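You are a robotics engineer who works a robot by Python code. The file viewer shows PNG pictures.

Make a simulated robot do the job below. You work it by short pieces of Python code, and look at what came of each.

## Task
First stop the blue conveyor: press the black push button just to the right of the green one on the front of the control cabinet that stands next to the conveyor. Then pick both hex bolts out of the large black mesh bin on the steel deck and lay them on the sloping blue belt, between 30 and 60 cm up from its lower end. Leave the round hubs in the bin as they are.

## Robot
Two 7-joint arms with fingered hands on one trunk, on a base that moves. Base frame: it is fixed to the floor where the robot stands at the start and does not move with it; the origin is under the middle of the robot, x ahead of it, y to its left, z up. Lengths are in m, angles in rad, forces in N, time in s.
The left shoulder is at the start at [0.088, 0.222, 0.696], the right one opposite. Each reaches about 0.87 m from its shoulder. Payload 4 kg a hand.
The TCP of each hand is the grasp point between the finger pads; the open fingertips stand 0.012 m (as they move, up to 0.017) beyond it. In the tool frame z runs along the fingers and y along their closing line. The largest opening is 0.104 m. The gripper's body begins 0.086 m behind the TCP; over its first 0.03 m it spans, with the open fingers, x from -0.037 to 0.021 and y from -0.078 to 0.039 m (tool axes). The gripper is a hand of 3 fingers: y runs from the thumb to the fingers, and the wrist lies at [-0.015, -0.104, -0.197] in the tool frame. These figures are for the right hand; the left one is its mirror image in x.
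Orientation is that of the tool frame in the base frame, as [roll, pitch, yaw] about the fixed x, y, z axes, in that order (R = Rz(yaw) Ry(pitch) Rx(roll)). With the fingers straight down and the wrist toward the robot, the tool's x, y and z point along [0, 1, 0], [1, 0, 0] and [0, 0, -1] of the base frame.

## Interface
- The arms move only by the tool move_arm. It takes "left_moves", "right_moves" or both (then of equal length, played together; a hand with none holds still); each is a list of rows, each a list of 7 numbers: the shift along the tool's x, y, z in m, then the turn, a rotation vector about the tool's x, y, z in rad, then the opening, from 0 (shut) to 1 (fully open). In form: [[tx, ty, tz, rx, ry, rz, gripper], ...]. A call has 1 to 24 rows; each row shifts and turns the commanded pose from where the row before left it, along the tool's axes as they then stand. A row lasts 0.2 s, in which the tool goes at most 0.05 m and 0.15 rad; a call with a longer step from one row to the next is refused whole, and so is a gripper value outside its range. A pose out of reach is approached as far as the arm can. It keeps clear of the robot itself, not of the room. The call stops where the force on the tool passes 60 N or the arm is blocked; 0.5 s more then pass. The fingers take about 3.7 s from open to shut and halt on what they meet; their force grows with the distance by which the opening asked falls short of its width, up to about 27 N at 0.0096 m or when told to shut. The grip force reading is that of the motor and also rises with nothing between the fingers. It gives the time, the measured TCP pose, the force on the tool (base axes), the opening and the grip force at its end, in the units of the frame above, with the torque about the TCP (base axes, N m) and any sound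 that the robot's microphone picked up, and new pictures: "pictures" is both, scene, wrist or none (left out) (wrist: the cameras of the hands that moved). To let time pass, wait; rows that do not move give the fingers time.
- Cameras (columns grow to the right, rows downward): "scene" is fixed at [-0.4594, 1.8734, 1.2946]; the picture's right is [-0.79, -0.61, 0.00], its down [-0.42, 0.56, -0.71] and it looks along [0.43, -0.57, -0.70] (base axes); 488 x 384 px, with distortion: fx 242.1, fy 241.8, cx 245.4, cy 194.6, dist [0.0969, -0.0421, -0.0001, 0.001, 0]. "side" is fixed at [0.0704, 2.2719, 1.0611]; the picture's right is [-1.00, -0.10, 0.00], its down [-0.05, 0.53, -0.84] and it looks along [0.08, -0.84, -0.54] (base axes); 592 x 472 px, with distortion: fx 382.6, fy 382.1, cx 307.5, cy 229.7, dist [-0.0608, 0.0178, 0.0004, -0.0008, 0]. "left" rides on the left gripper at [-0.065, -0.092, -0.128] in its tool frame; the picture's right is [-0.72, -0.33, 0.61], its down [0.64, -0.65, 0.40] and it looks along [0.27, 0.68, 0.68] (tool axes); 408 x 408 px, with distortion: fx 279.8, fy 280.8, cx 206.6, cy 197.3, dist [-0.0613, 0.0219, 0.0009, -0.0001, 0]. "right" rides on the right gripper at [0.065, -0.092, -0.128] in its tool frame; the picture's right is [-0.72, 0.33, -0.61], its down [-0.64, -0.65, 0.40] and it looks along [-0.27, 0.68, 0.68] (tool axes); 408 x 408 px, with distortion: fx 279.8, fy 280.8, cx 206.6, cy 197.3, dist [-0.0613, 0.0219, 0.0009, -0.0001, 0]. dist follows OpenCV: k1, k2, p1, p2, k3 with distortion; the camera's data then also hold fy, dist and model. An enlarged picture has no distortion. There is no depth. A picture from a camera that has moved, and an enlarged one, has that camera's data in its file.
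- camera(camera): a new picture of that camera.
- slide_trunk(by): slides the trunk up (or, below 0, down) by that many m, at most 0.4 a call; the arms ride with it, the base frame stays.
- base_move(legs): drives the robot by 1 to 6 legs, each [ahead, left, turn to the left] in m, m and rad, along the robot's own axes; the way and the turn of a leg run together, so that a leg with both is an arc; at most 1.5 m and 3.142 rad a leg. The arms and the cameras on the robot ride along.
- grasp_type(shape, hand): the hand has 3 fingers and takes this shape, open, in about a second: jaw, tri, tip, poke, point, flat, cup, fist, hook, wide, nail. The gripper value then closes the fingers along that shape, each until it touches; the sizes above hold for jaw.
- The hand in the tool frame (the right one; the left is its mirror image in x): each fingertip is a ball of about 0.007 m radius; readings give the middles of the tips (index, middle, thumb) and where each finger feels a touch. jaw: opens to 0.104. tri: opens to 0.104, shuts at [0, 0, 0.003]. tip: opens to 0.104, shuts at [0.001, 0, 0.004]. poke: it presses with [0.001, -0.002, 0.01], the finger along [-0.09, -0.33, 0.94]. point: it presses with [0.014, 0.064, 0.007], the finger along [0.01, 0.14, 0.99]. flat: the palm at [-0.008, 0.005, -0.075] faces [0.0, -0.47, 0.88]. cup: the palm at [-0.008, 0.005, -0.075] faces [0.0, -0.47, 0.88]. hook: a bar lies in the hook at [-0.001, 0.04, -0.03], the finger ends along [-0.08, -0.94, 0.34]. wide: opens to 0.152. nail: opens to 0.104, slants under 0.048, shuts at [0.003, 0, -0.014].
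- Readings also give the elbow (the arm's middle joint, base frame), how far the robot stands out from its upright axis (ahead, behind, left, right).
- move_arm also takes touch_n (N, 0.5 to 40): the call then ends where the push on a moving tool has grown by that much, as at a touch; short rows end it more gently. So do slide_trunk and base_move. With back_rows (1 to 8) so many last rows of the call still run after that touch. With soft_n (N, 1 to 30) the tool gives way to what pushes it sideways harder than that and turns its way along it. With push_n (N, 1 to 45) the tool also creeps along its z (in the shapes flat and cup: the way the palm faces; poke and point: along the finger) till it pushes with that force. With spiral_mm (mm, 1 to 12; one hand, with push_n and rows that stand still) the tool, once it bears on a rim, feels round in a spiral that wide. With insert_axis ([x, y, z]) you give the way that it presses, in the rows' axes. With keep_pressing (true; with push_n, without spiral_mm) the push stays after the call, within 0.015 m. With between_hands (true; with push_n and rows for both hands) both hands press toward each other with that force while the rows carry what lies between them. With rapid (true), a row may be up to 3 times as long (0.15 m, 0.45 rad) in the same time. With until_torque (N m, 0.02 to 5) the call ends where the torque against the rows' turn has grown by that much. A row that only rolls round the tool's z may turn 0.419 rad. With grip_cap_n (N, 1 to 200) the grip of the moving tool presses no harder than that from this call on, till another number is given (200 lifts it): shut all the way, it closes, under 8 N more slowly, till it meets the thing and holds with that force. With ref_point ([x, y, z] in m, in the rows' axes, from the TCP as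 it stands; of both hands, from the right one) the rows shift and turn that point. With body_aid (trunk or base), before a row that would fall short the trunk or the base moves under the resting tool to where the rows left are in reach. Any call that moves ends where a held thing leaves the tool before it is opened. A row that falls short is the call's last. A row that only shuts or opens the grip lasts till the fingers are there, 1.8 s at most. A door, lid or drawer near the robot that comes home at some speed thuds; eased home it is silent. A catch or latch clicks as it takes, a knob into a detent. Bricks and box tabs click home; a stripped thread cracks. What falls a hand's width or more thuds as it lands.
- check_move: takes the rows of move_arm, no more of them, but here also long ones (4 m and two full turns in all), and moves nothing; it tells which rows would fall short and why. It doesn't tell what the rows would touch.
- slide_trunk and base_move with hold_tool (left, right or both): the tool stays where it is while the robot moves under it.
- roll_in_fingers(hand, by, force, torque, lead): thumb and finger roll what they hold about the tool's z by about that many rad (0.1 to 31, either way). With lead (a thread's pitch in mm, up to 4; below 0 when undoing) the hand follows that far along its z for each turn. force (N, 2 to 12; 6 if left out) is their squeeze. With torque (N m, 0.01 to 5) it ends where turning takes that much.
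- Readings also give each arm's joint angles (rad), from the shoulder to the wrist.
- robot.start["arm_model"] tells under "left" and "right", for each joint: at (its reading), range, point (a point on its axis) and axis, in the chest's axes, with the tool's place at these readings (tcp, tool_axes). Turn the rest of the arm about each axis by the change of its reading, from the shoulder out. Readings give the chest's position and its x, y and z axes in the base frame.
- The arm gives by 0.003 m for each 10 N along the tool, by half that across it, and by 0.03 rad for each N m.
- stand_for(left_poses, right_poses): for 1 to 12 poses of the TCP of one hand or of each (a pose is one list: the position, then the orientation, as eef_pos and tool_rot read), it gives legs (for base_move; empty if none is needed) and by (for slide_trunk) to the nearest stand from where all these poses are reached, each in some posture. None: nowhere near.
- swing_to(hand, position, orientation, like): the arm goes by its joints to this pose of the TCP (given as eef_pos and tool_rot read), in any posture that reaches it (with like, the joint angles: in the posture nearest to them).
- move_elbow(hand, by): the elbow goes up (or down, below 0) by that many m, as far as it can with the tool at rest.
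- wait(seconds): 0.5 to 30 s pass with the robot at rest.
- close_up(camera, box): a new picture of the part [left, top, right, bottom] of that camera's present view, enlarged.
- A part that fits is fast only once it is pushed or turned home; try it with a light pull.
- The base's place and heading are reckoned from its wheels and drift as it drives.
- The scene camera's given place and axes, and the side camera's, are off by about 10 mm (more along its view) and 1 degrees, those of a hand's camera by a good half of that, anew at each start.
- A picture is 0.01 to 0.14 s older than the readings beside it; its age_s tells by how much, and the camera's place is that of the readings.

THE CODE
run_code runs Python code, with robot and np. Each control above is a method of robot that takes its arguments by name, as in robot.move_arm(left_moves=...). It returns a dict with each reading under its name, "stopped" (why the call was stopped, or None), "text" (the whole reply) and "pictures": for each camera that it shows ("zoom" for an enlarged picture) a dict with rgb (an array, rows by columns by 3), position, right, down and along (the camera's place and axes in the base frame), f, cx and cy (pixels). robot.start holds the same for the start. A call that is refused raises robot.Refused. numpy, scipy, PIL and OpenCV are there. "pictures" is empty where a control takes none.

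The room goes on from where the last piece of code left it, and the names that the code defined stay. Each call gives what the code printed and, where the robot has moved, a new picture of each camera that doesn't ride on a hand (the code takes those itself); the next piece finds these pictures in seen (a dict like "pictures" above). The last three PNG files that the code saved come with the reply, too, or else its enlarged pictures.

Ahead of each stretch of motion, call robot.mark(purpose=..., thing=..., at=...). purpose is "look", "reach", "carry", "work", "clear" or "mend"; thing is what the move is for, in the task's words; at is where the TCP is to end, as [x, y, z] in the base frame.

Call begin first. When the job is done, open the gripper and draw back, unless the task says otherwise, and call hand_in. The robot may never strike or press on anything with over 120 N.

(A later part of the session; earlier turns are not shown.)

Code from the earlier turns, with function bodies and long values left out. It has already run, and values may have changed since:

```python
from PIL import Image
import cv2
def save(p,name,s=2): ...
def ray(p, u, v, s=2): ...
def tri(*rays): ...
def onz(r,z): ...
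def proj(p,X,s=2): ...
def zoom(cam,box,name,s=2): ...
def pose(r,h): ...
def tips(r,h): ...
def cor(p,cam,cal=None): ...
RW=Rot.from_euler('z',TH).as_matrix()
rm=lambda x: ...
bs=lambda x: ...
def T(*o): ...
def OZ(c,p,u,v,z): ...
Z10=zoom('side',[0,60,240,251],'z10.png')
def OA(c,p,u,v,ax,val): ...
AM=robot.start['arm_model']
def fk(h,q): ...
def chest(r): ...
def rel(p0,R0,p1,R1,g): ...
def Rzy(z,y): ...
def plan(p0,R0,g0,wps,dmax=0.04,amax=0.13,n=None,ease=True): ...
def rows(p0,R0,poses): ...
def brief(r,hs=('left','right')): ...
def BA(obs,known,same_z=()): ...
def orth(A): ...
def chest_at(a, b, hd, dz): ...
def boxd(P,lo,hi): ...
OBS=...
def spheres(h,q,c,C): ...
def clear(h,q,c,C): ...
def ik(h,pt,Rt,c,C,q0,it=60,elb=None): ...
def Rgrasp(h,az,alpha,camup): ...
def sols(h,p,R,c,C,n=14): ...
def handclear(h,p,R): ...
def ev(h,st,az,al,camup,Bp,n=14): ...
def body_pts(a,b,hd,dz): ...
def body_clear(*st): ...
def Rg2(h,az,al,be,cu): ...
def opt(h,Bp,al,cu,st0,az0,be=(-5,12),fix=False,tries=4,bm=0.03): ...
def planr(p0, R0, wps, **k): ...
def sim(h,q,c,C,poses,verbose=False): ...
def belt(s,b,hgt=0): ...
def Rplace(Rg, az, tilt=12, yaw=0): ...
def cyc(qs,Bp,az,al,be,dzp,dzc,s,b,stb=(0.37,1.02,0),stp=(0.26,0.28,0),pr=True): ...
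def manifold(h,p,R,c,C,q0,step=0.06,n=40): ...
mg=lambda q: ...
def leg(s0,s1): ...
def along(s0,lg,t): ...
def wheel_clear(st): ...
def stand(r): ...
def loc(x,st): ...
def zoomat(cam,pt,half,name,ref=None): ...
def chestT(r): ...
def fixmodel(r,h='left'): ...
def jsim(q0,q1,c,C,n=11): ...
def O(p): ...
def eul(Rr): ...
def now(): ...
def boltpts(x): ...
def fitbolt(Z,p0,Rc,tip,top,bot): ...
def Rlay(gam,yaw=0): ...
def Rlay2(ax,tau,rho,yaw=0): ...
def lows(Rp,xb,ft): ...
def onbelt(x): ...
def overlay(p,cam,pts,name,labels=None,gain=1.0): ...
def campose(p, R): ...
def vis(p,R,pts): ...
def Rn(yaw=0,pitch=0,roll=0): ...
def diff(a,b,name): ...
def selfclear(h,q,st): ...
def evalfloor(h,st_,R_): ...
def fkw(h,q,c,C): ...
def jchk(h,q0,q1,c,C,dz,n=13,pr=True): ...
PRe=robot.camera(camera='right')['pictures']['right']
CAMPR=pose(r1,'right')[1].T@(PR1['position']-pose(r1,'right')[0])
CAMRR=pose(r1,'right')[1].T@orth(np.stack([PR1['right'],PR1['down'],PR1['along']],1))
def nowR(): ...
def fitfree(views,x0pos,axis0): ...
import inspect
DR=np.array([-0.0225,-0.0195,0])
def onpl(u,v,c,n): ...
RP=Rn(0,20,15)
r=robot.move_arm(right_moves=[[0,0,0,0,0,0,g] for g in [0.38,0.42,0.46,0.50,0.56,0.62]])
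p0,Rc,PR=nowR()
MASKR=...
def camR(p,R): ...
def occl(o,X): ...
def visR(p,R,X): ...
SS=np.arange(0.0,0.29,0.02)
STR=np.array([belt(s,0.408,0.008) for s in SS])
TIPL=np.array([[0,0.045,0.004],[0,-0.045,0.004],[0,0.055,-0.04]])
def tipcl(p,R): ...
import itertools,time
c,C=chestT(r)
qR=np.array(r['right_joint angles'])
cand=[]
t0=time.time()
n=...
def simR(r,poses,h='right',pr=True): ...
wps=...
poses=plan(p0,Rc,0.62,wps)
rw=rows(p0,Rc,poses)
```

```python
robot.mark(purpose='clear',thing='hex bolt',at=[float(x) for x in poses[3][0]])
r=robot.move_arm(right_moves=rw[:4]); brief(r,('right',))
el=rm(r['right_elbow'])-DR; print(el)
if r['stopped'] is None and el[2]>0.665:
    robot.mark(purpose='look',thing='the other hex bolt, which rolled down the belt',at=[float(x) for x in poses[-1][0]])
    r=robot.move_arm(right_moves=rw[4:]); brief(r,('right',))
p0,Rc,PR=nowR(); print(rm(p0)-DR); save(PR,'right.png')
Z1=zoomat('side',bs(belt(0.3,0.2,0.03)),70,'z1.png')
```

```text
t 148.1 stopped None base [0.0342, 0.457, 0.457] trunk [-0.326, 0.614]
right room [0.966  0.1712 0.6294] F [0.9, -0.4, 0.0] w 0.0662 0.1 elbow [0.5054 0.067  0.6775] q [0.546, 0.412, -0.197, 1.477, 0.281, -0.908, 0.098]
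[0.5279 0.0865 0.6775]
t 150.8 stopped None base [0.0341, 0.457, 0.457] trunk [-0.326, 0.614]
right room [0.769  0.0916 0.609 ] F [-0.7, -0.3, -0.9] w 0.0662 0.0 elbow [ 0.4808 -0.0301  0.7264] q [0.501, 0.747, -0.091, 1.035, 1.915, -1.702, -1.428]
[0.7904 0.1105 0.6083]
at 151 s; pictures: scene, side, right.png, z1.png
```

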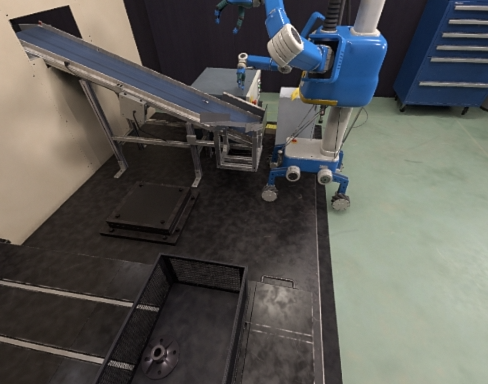

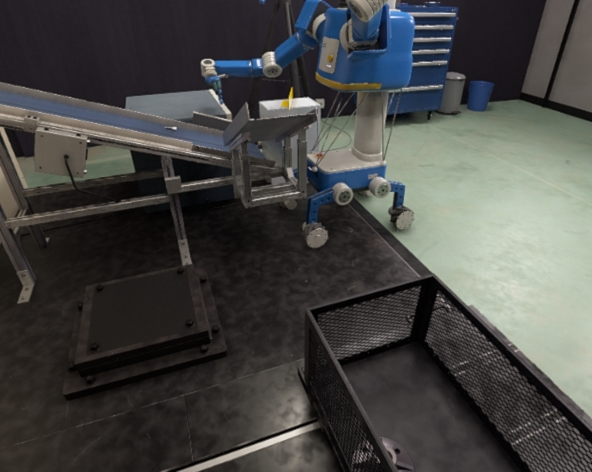

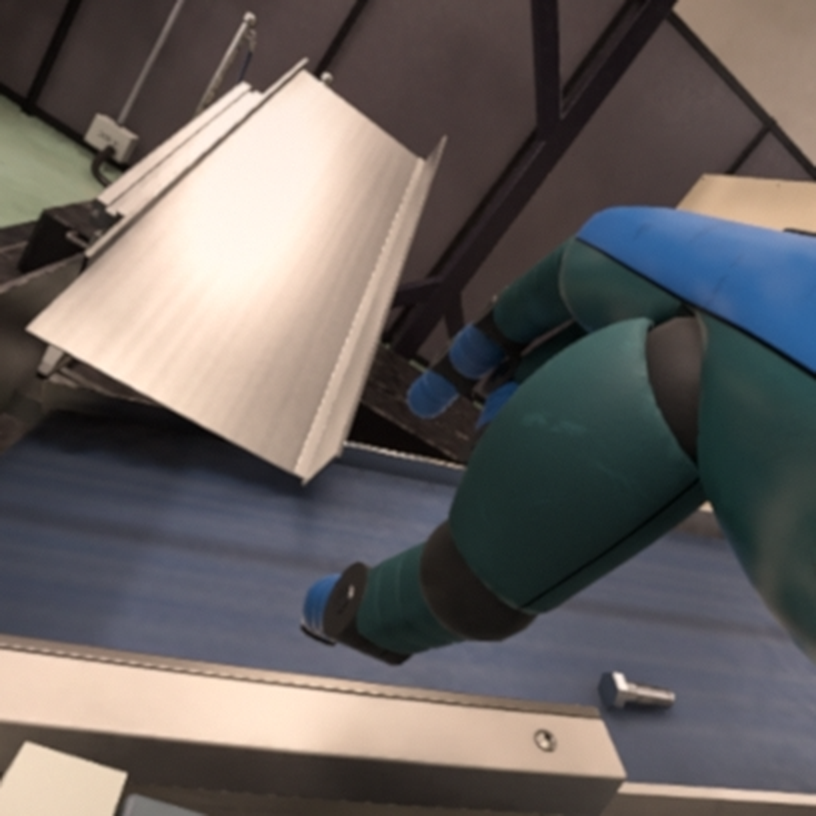

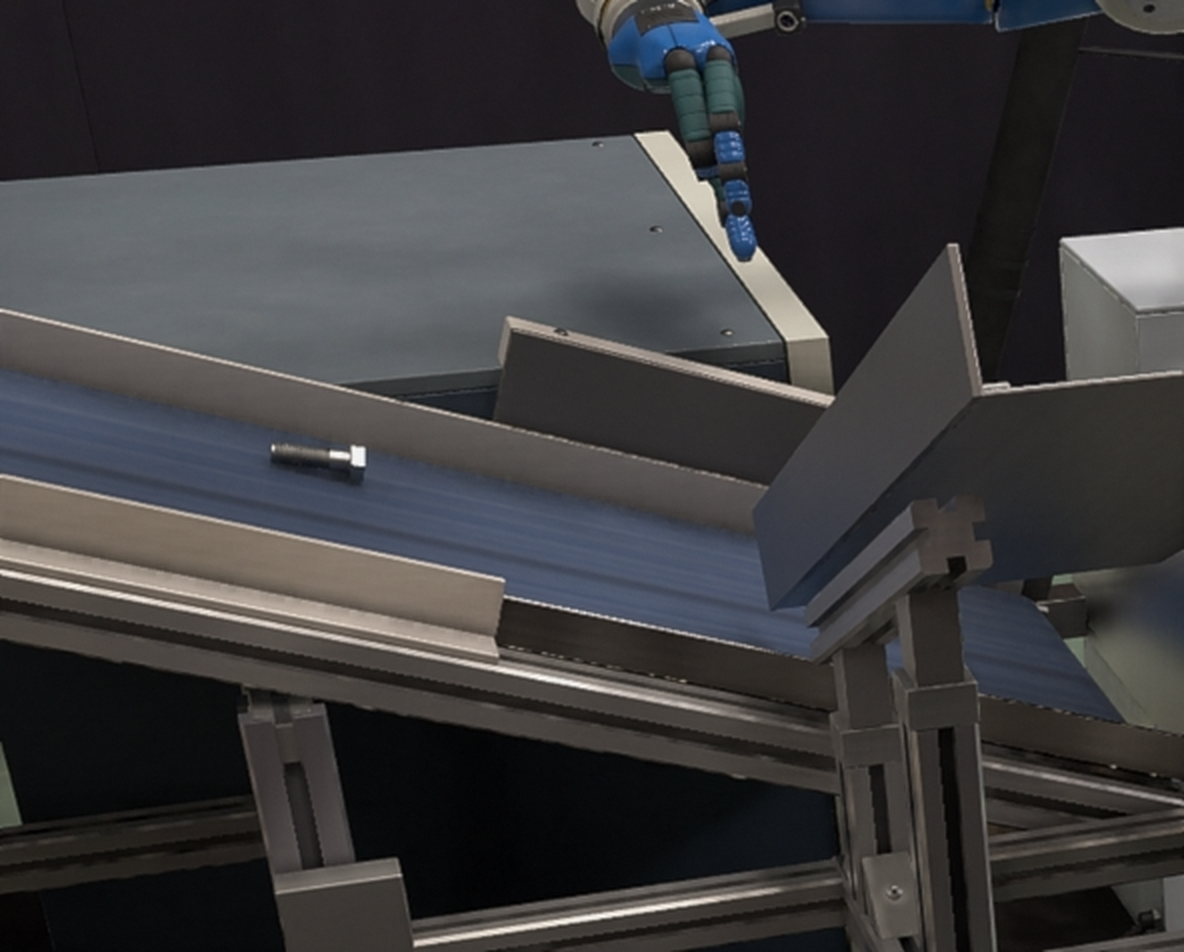

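```python
def gsave(p,name,g=0.55,s=2):
    im=(255*(p['rgb']/255.)**g).astype(np.uint8); Image.fromarray(im).resize((im.shape[1]*s,im.shape[0]*s),Image.BICUBIC).save(name)
ZA=robot.close_up(camera='right',box=[0,160,90,250])['pictures']['zoom']; gsave(ZA,'za.png')
ZB=robot.close_up(camera='right',box=[70,170,240,300])['pictures']['zoom']; gsave(ZB,'zb.png')
print(proj(cor(PR,'right'),np.array([O(x) for x in STR])).round())
```

```text
[[ 33. 398.]
 [ 59. 403.]
 [ 84. 408.]
 [109. 413.]
 [134. 418.]
 [159. 423.]
 [183. 428.]
 [207. 433.]
 [230. 438.]
 [254. 443.]
 [277. 447.]
 [299. 452.]
 [322. 456.]
 [344. 461.]
 [365. 465.]]
at 151 s; pictures: za.png, zb.png
```

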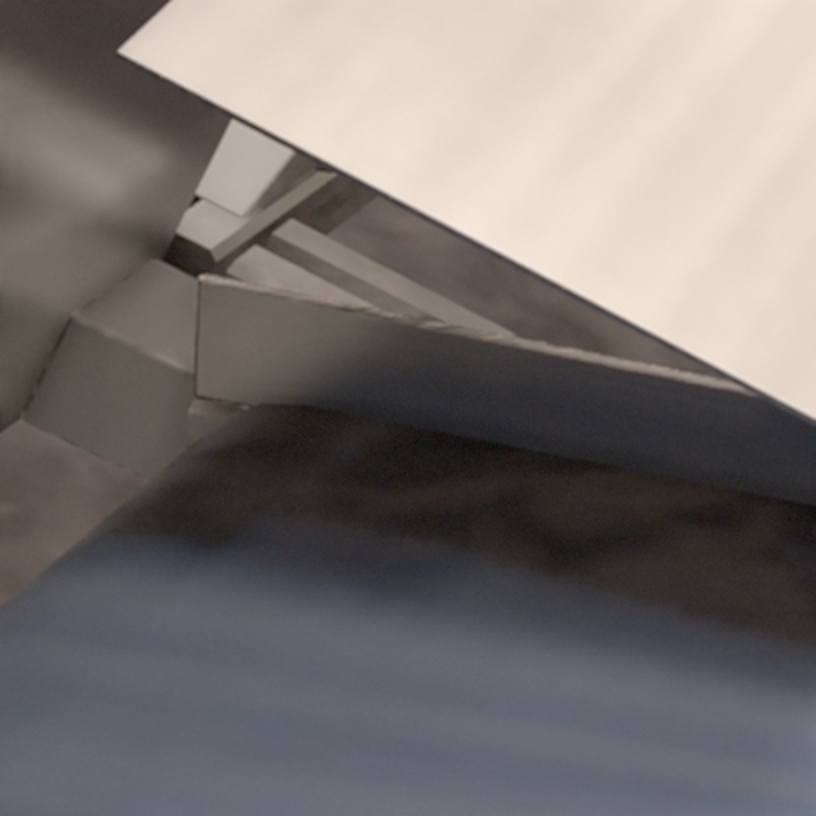

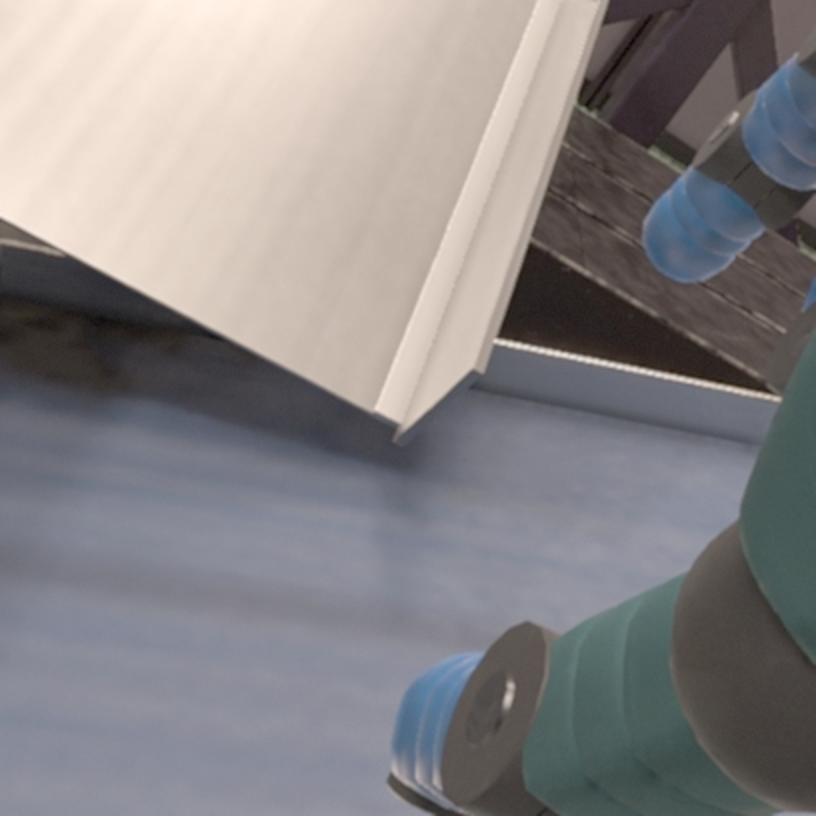

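```python
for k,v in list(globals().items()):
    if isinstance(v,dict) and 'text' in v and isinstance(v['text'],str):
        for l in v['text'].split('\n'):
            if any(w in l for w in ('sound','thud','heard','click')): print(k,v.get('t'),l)
pl,Rl,PL=now(); save(PL,'left.png')
Z3=robot.close_up(camera='side',box=[200,95,290,167])['pictures']['zoom']; gsave(Z3,'z3.png',0.6)
Z4=robot.close_up(camera='scene',box=[185,95,265,158])['pictures']['zoom']; gsave(Z4,'z4.png',0.6)
```

```text
at 151 s; pictures: left.png, z3.png, z4.png
```

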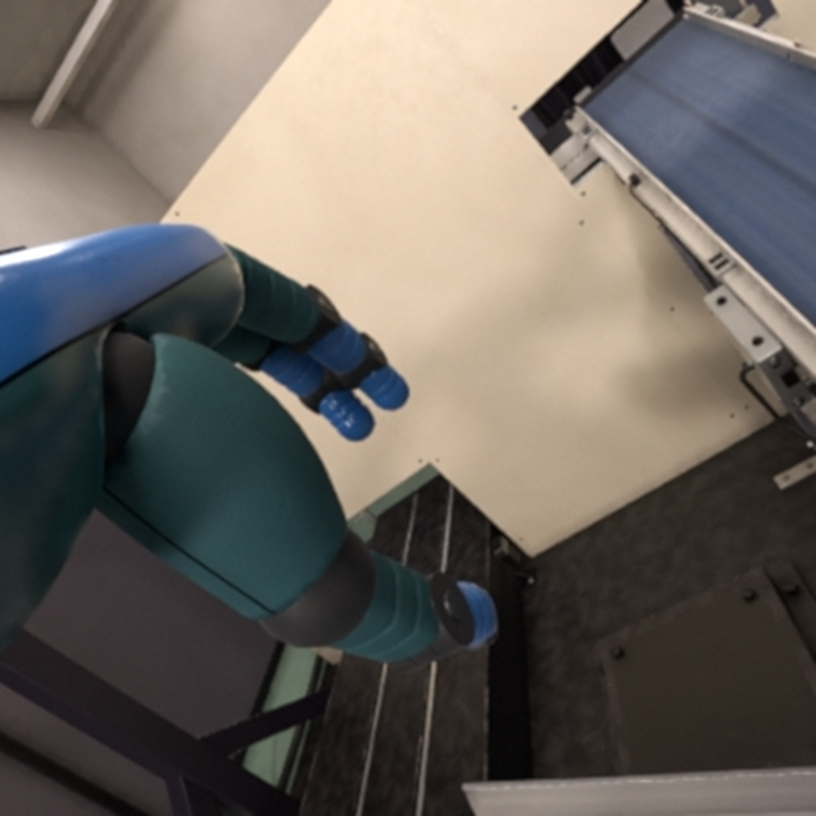

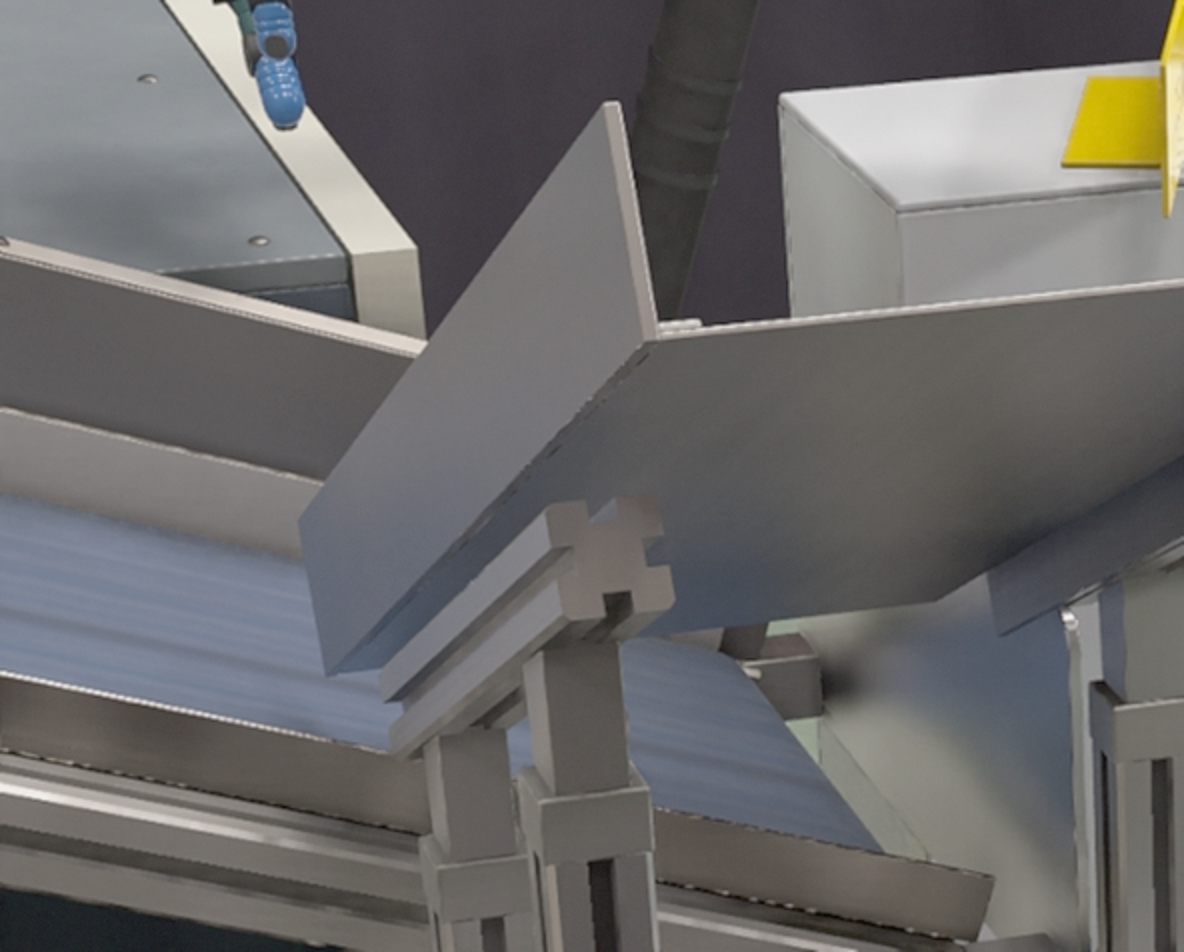

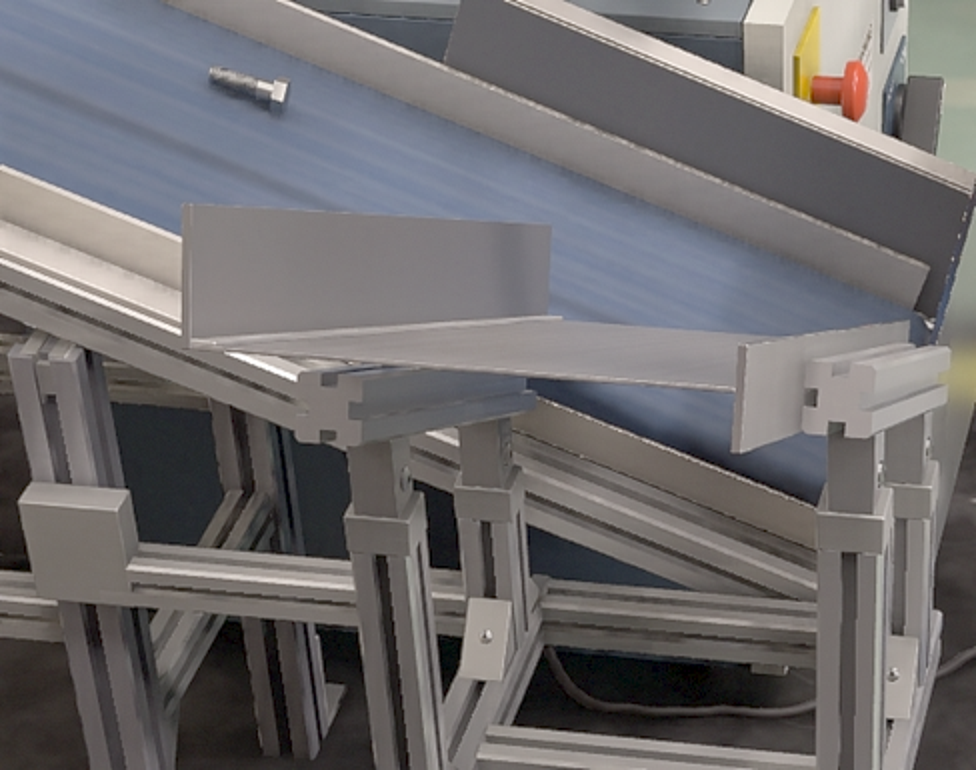

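```python
Z3=robot.close_up(camera='side',box=[220,155,310,227])['pictures']['zoom']; gsave(Z3,'z3.png',0.5)
Z4=robot.close_up(camera='scene',box=[205,130,285,193])['pictures']['zoom']; gsave(Z4,'z4.png',0.5)
Z5=robot.close_up(camera='side',box=[130,165,240,253])['pictures']['zoom']; gsave(Z5,'z5.png',0.5)
```

```text
at 151 s; pictures: z3.png, z4.png, z5.png
```

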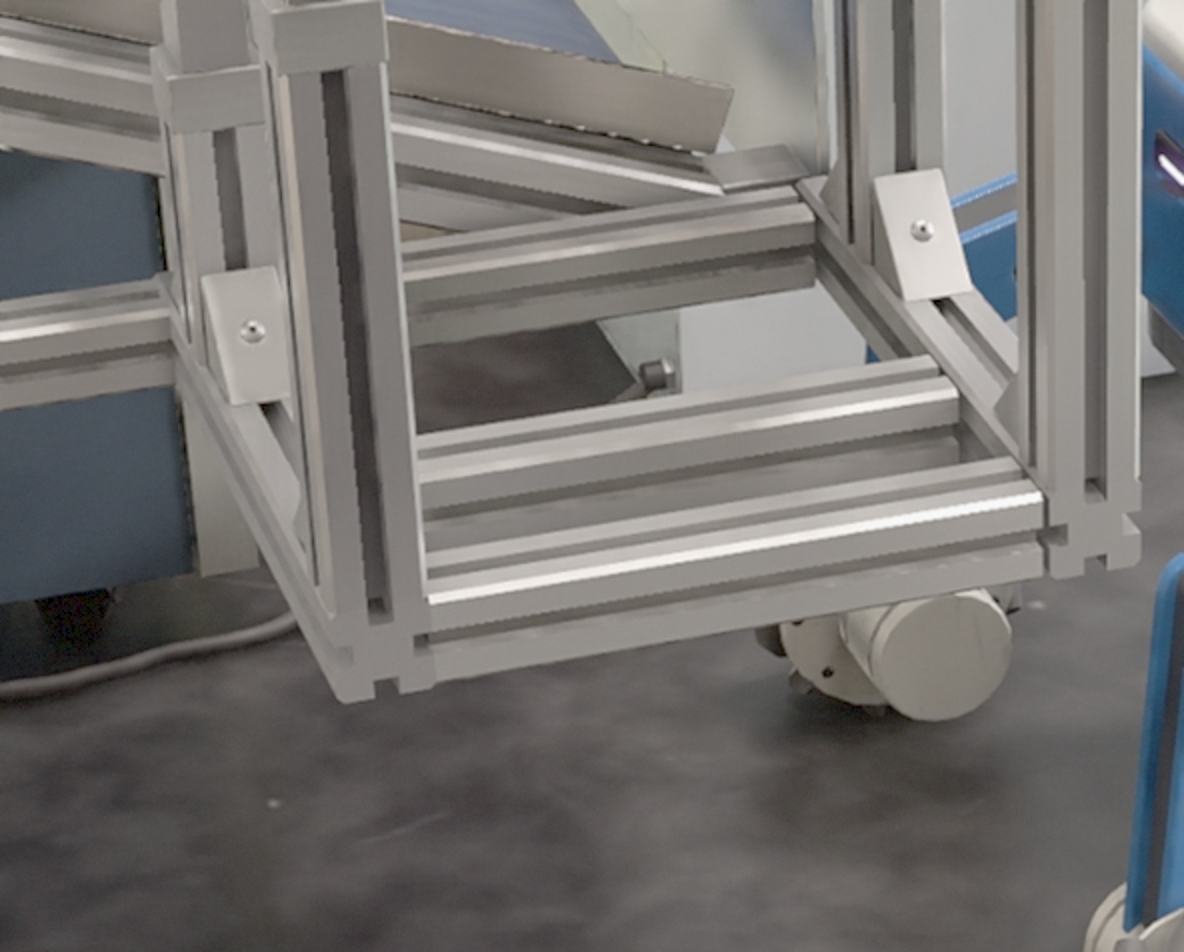

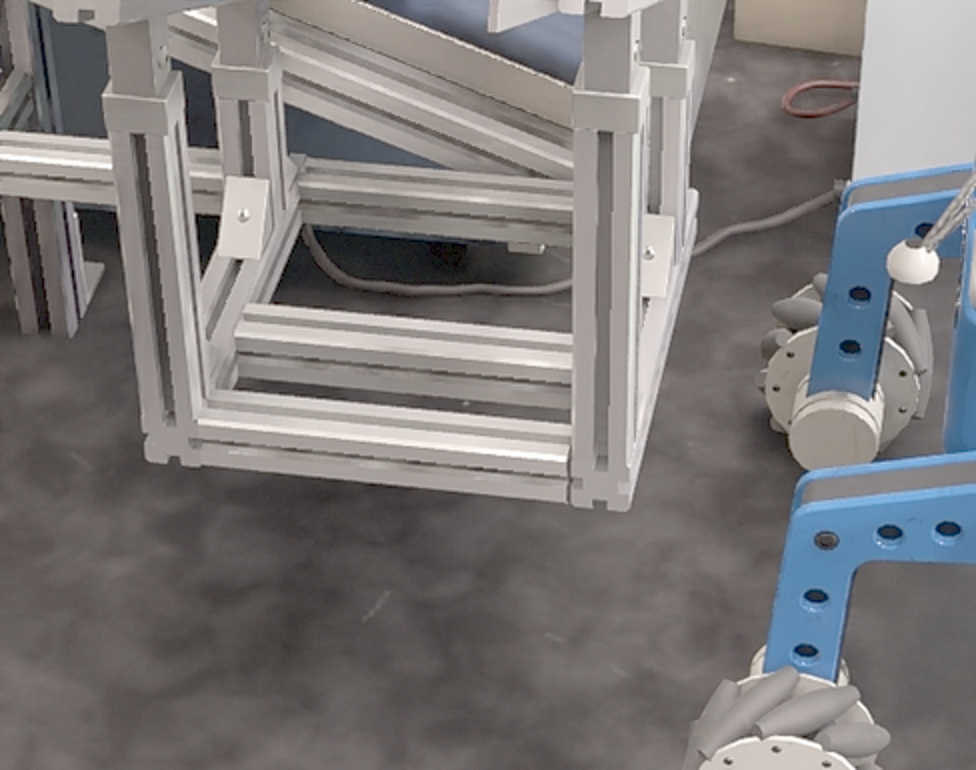

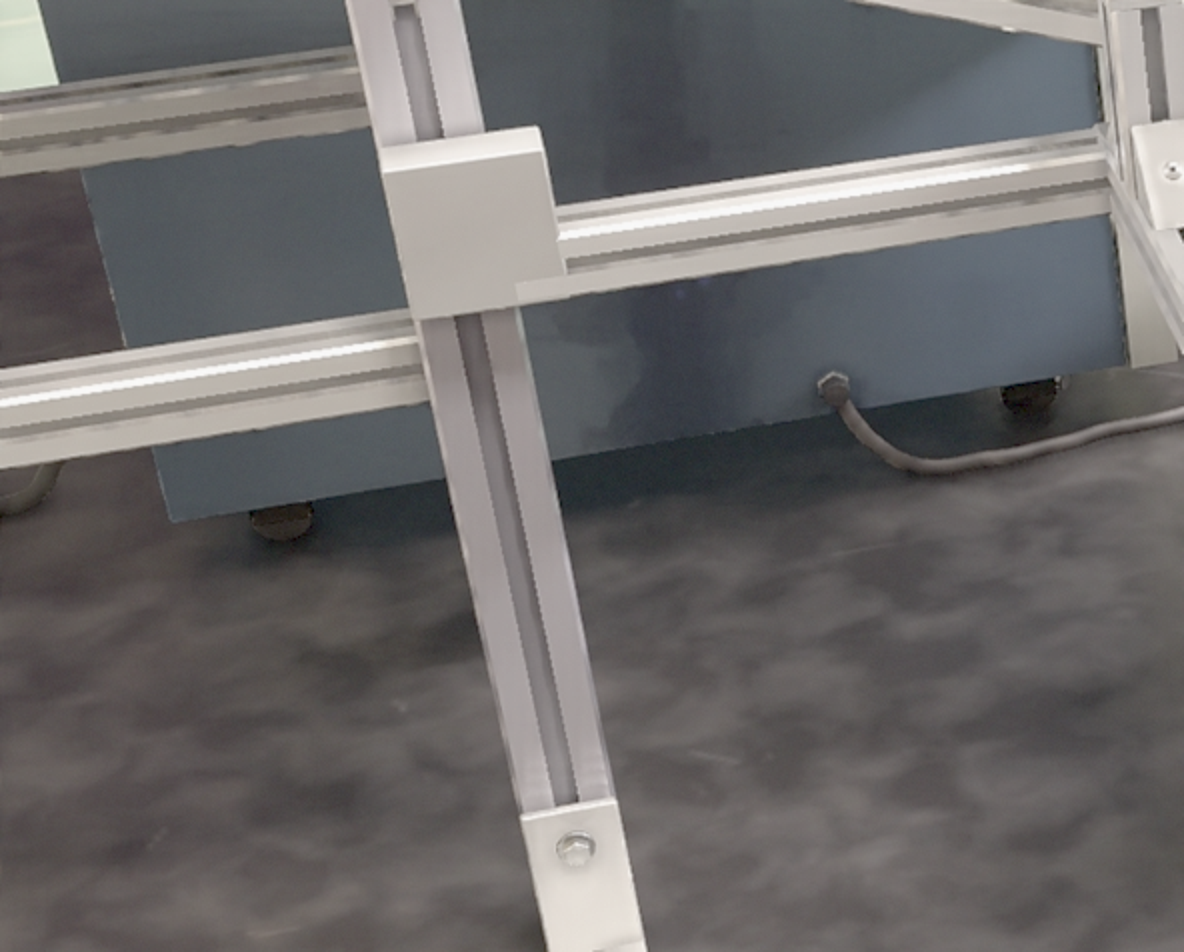

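```python
def avgzoom(cam,box,name,n=4,g=0.45):
    ps=[robot.close_up(camera=cam,box=box)['pictures']['zoom'] for i in range(n)]
    p=dict(ps[0]); p['rgb']=np.mean([q['rgb'] for q in ps],0); gsave(p,name,g); return p
Z3=avgzoom('side',[214,189,244,213],'z3.png')
Z4=avgzoom('scene',[232,141,258,161],'z4.png')
```

```text
at 151 s; pictures: z3.png, z4.png
```

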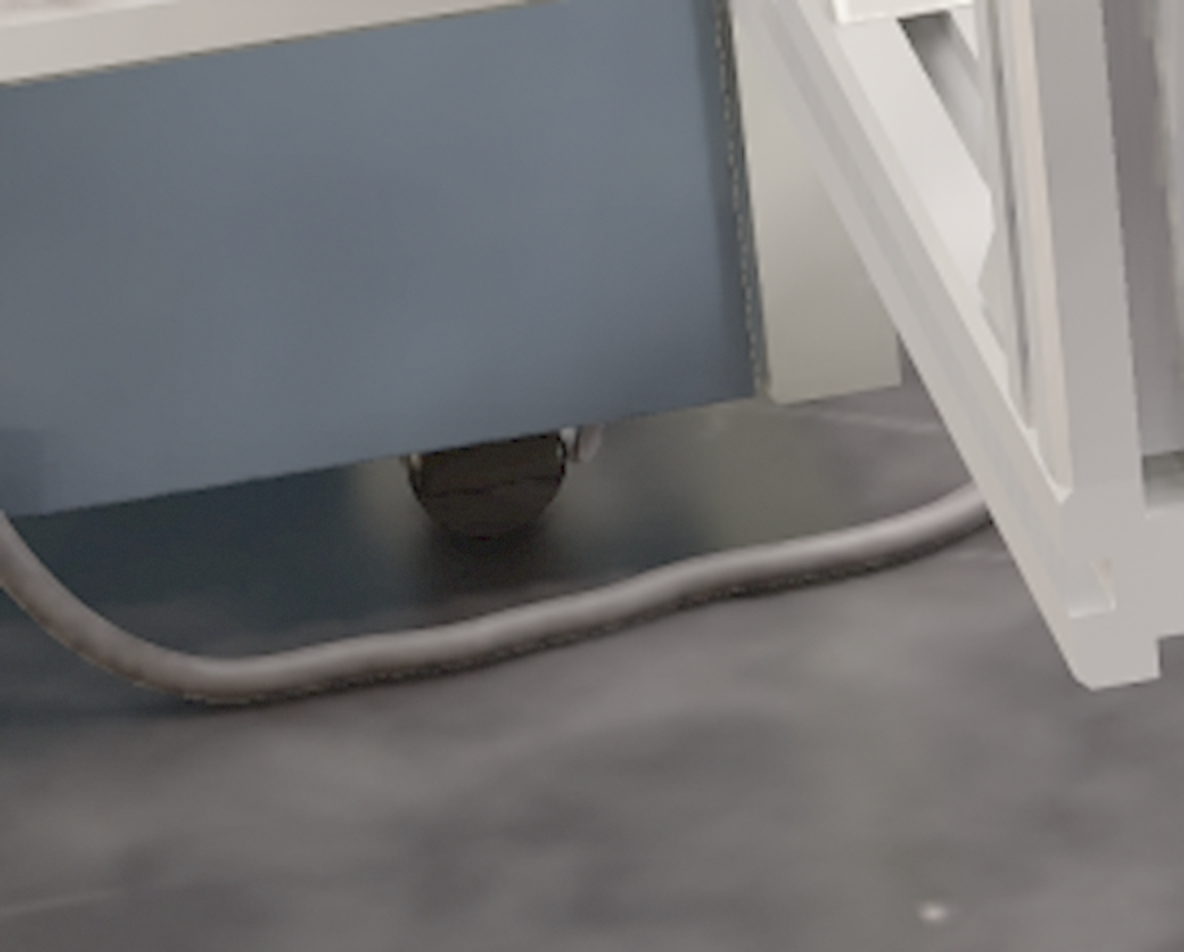

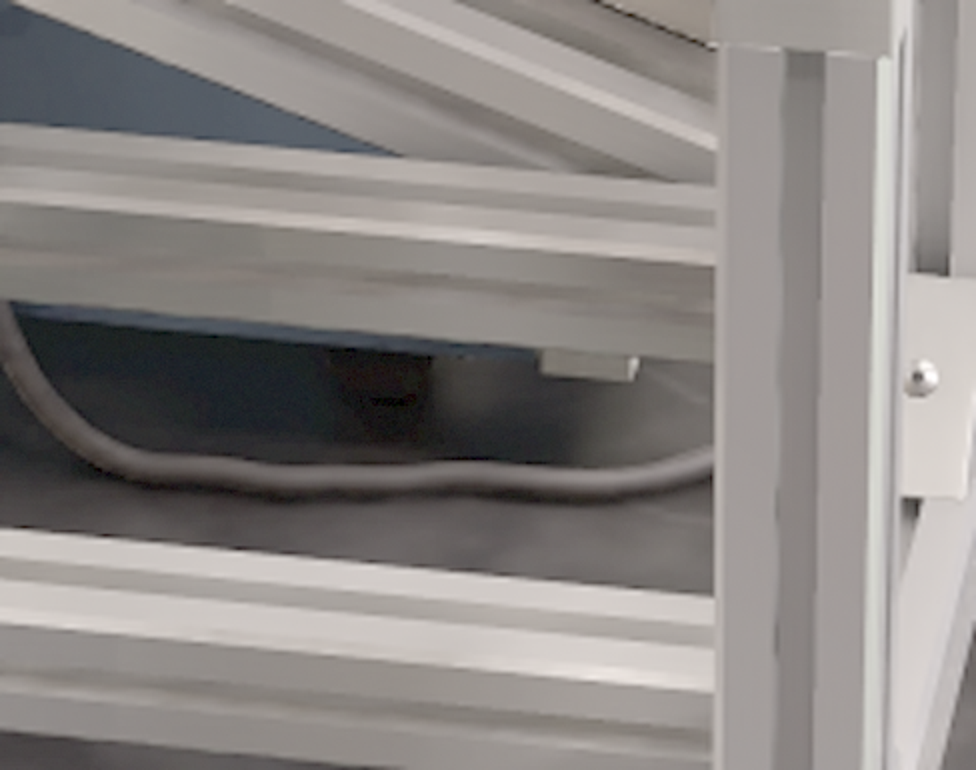

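```python
print(Z3['f'],Z3['cx'],Z3['cy'])
for nm,(u,v,z) in dict(foot=(490,525,0.01),head=(585,452,0.014),tip=(410,465,0.014),doorL=(775,402,0.04),doorR=(900,385,0.04)).items(): print(nm,OZ('side',Z3,u,v,z))
print(T(('side',Z3,900,385),('scene',Z4,630,380)),T(('side',Z3,775,402),('scene',Z4,542,373)),T(('side',Z3,490,538),('scene',Z4,385,430)))
X=bs(OZ('side',Z3,585,452,0.014))
pics={}
for k,v in list(globals().items()):
    if isinstance(v,dict) and 'rgb' in v and 'position' in v: pics[k]=v
    elif isinstance(v,dict) and isinstance(v.get('pictures'),dict):
        for kk,vv in v['pictures'].items(): pics[k+'.'+kk]=vv
for kk,vv in robot.start['pictures'].items(): pics['start.'+kk]=vv
for k,p in pics.items():
    dd=(X-p['position'])@p['along']
    if dd>0.05:
        u,v=proj(p,X,1)[0]; H,W=p['rgb'].shape[:2]
        if 0<u<W and 0<v<H and dd/np.linalg.norm(X-p['position'])>0.6: print(k,rm(p['position']).round(2),round(p['f']),int(u),int(v))
```

```text
5589.3 1445.8 659.5
foot [0.8187 0.0247 0.01  ]
head [0.7963 0.0086 0.014 ]
tip [0.8297 0.0019 0.014 ]
doorL [0.7647 0.0504 0.04  ]
doorR [0.7403 0.0519 0.04  ]
(array([0.7415, 0.0591, 0.0437]), [0.0001, 0.0001]) (array([0.766 , 0.0604, 0.0447]), [0.0005, 0.0005]) (array([0.8179, 0.0322, 0.0062]), [0.0048, 0.0048])
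L0.left [0.46 0.06 0.9 ] 280 323 267
SC [0.42 1.88 1.29] 242 244 149
SD [1.08 2.   1.06] 383 230 200
z3.zoom [0.42 1.88 1.29] 746 226 269
Z3 [1.08 2.   1.06] 5589 315 236
Z4 [0.42 1.88 1.29] 3985 228 166
Z5 [1.08 2.   1.06] 2016 540 196
S0.scene [0.42 1.88 1.29] 242 244 149
S0.left [0.46 0.06 0.9 ] 280 323 267
S0.side [1.08 2.   1.06] 383 230 200
PL0 [0.46 0.06 0.9 ] 280 323 267
Z10 [1.08 2.   1.06] 897 568 351
Z13 [0.46 0.06 0.9 ] 584 282 100
Z15 [0.42 1.88 1.29] 1320 265 345
PL2 [0.34 0.94 0.9 ] 280 403 38
PR2 [0.09 0.55 0.89] 280 109 251
r2.scene [0.42 1.88 1.29] 242 244 149
r3.scene [0.42 1.88 1.29] 242 244 149
PL4 [0.64 1.63 0.67] 280 183 57
r5.left [0.63 1.63 0.44] 280 173 12
PL5 [0.63 1.63 0.44] 280 173 12
Pn [0.36 0.28 0.37] 280 214 166
r6.left [0.64 1.63 0.7 ] 280 186 59
r8.scene [0.42 1.88 1.29] 242 244 149
Y1 [0.42 1.88 1.29] 1320 265 345
Y4 [0.42 1.88 1.29] 1319 157 104
Y5 [1.08 2.   1.06] 1610 129 131
Y10 [1.08 2.   1.06] 1493 319 123
N15 [0.42 1.88 1.29] 1320 265 345
N4 [1.08 2.   1.06] 1240 168 433
N3 [0.42 1.88 1.29] 746 226 269
c2.side [1.08 2.   1.06] 383 230 200
PRc [0.34 0.27 1.03] 280 62 374
PRd [0.34 0.27 0.58] 280 156 201
PRe [0.34 0.27 0.36] 280 219 175
c1.scene [0.42 1.88 1.29] 242 244 149
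start.scene [0.42 1.88 1.29] 242 244 149
start.left [0.46 0.06 0.9 ] 280 323 267
start.side [1.08 2.   1.06] 383 230 200
at 151 s; pictures: none, as the robot has not moved
```

```python
from PIL import ImageDraw
def crop(k,half_m=0.06,g=0.45,S=400):
    p=pics[k]; cam='side' if abs(p['position'][2]-1.06)<0.01 else ('scene' if abs(p['position'][2]-1.29)<0.01 else 'right')
    Xq=X if cam!='right' else bs(rm(X)+[-0.0206,-0.0097,0])
    u,v=proj(cor(p,cam),Xq,1)[0]; h=half_m*p['f']/np.linalg.norm(X-p['position'])
    im=Image.fromarray((255*(p['rgb']/255.)**g).astype(np.uint8)).transform((S,S),Image.EXTENT,(u+.5-h,v+.5-h,u+.5+h,v+.5+h),Image.BICUBIC)
    ImageDraw.Draw(im).text((5,5),k,fill=(255,255,0)); return im
ks=['Z10','Y10','N4','Y5','Z5','Pn','PRe','PRd','PR2']
W=Image.new('RGB',(1200,1200))
for i,k in enumerate(ks): W.paste(crop(k),(400*(i%3),400*(i//3)))
W.save('cmp.png')
```

```text
at 151 s; pictures: cmp.png
```

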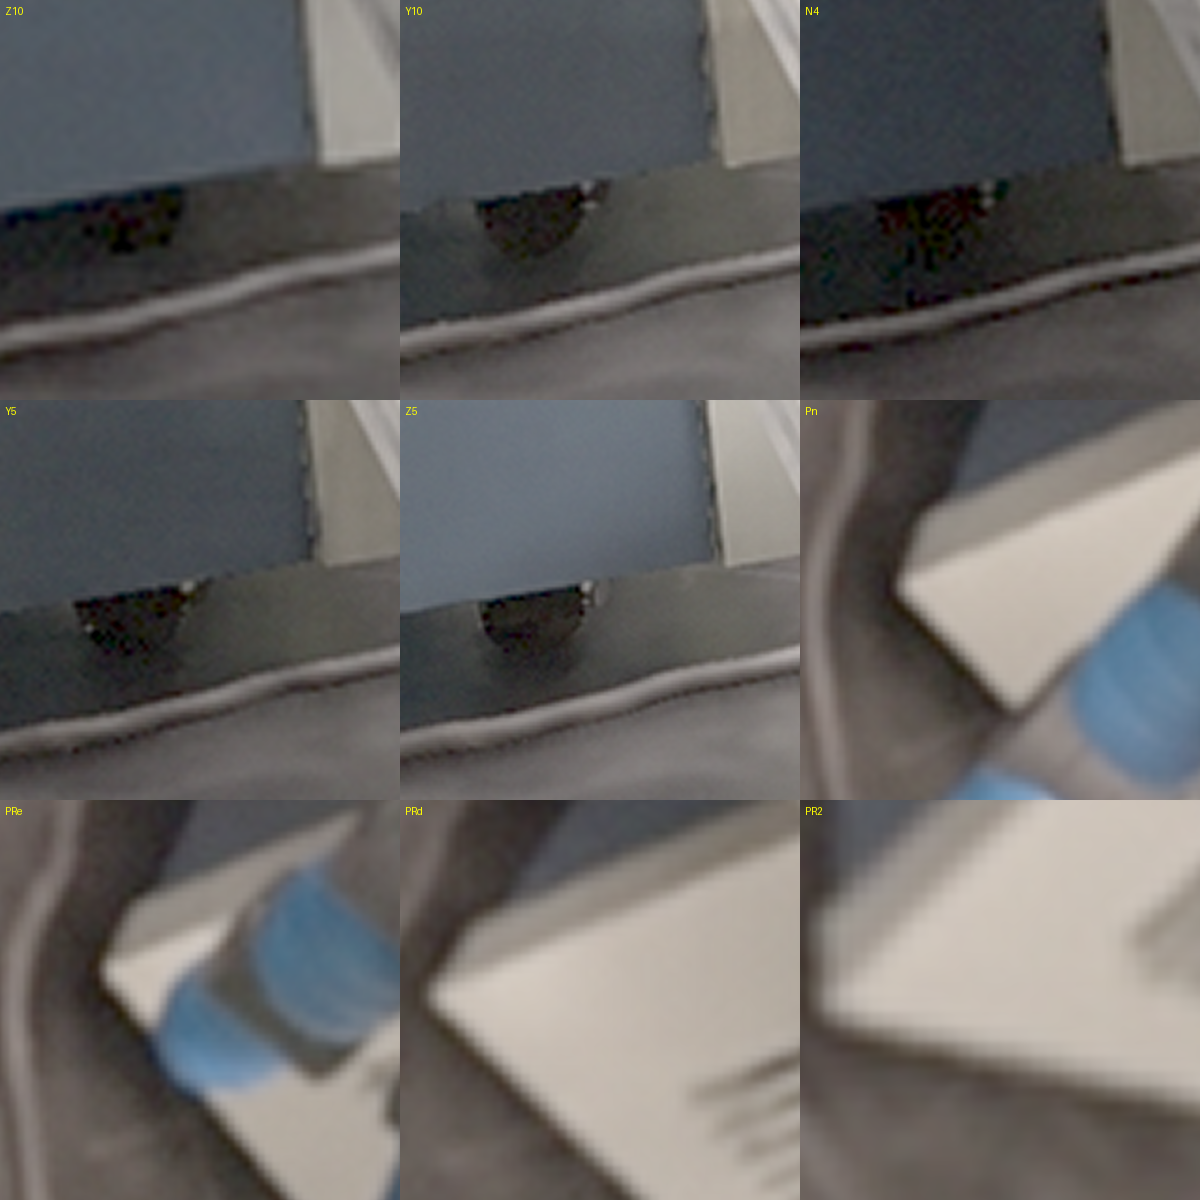

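```python
p=Z10; print({k:v for k,v in p.items() if k!='rgb'})
k=p['f']/382.6; l=307.5-p['cx']/k; t=229.7-p['cy']/k; print(l,t,l+592/k,t+472/k)
pics['now10']=robot.close_up(camera='side',box=[max(0,int(round(l))),int(round(t)),int(round(l+592/k)),int(round(t+472/k))])['pictures']['zoom']
pics['nowside']=robot.camera(camera='side')['pictures']['side']
ks=['Z10','now10','start.side','SD','nowside','c2.side']
W=Image.new('RGB',(1200,800))
for i,k in enumerate(ks): W.paste(crop(k),(400*(i%3),400*(i//3)))
W.save('cmp.png')
Z6=avgzoom('side',[141,201,171,225],'z6.png')
```

```text
{'position': array([0.0704, 2.2719, 1.0611]), 'right': array([-0.9952, -0.0979,  0.    ]), 'down': array([-0.0525,  0.5335, -0.8442]), 'along': array([ 0.0827, -0.8401, -0.536 ]), 'f': 897.4, 'cx': 750.4, 'cy': 419.9, 'age_s': 0.035}
-12.427613104524198 50.678671718297295 239.96730554936485 251.91245821261424
at 151 s; pictures: cmp.png, z6.png
```

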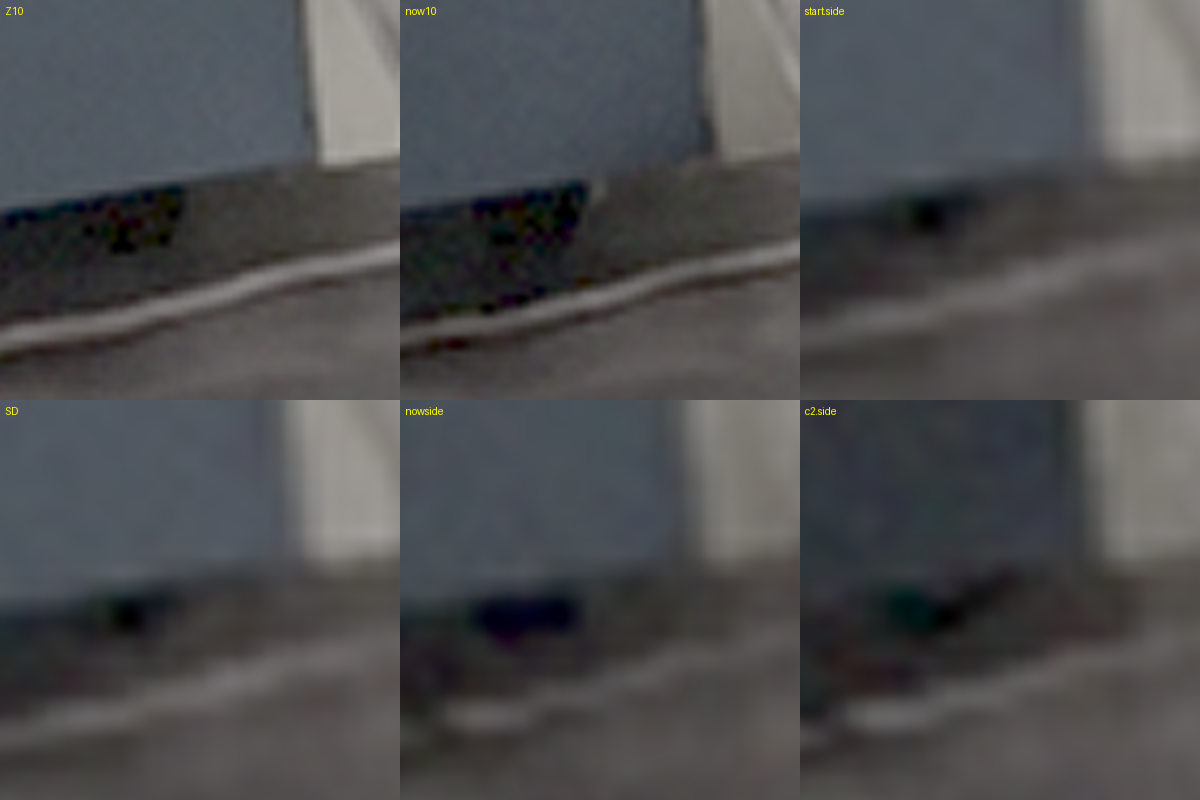

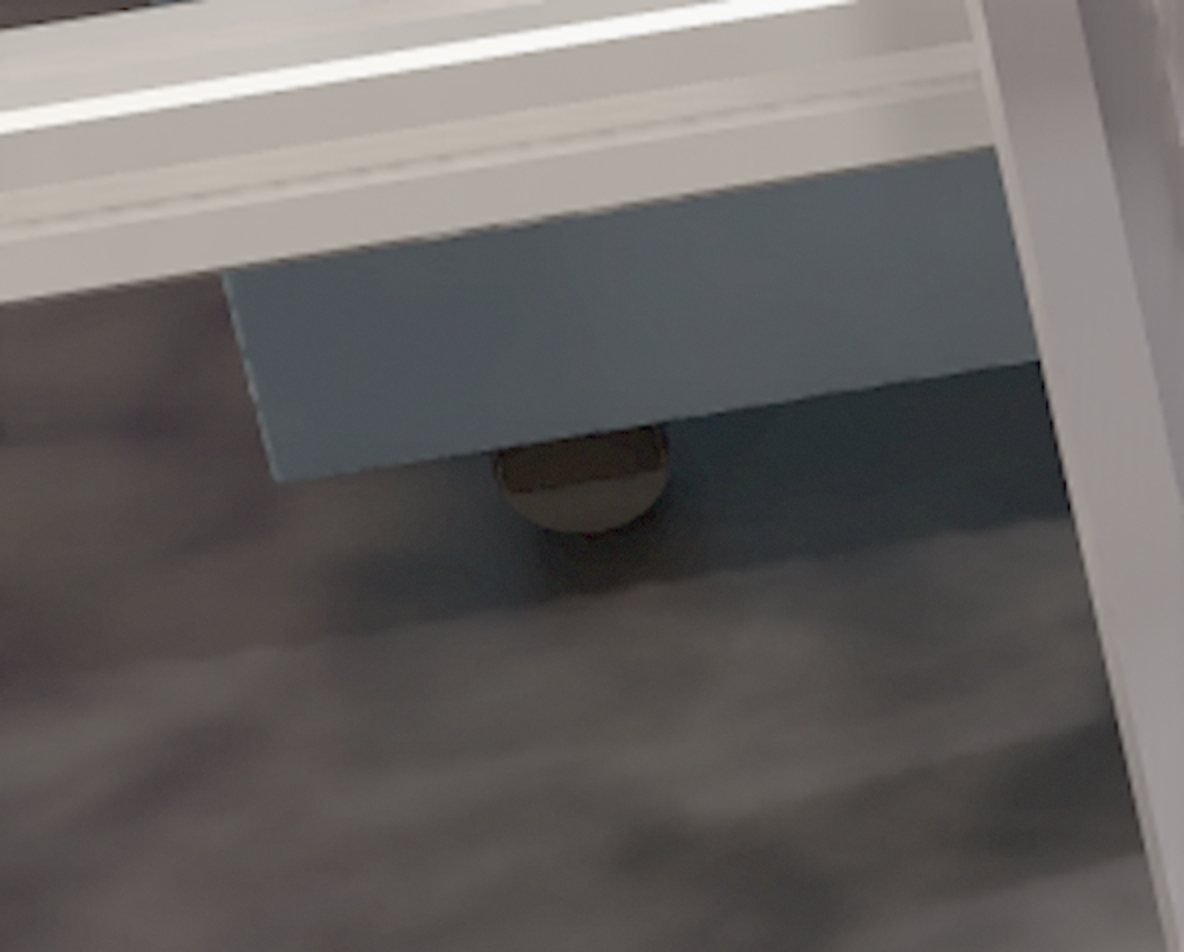

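```python
gsave(PRe,'a.png',0.6)
Z7=avgzoom('scene',[222,125,312,196],'z7.png',n=2,g=0.6)
Z8=avgzoom('side',[221,195,235,206],'z8.png',n=8,g=0.45)
q=np.array(r['right_joint angles']); p_,R_,pts,axs=fk('right',q); print(pts.round(3), np.linalg.norm(pts[3]-pts[1]),np.linalg.norm(pts[5]-pts[3]))
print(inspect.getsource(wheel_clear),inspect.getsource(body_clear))
```

```text
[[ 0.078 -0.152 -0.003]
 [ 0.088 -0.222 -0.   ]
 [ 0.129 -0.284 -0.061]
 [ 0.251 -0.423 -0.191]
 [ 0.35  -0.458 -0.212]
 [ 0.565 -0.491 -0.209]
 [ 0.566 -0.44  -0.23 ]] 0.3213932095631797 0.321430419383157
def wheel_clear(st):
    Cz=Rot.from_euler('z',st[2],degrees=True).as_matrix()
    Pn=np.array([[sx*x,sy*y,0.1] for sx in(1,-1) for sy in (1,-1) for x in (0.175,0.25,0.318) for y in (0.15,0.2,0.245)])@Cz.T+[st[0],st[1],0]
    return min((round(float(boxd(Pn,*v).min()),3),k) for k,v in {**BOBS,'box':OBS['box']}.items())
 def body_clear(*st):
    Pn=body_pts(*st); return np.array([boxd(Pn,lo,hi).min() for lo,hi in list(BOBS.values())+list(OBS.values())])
at 151 s; pictures: a.png, z7.png, z8.png
```

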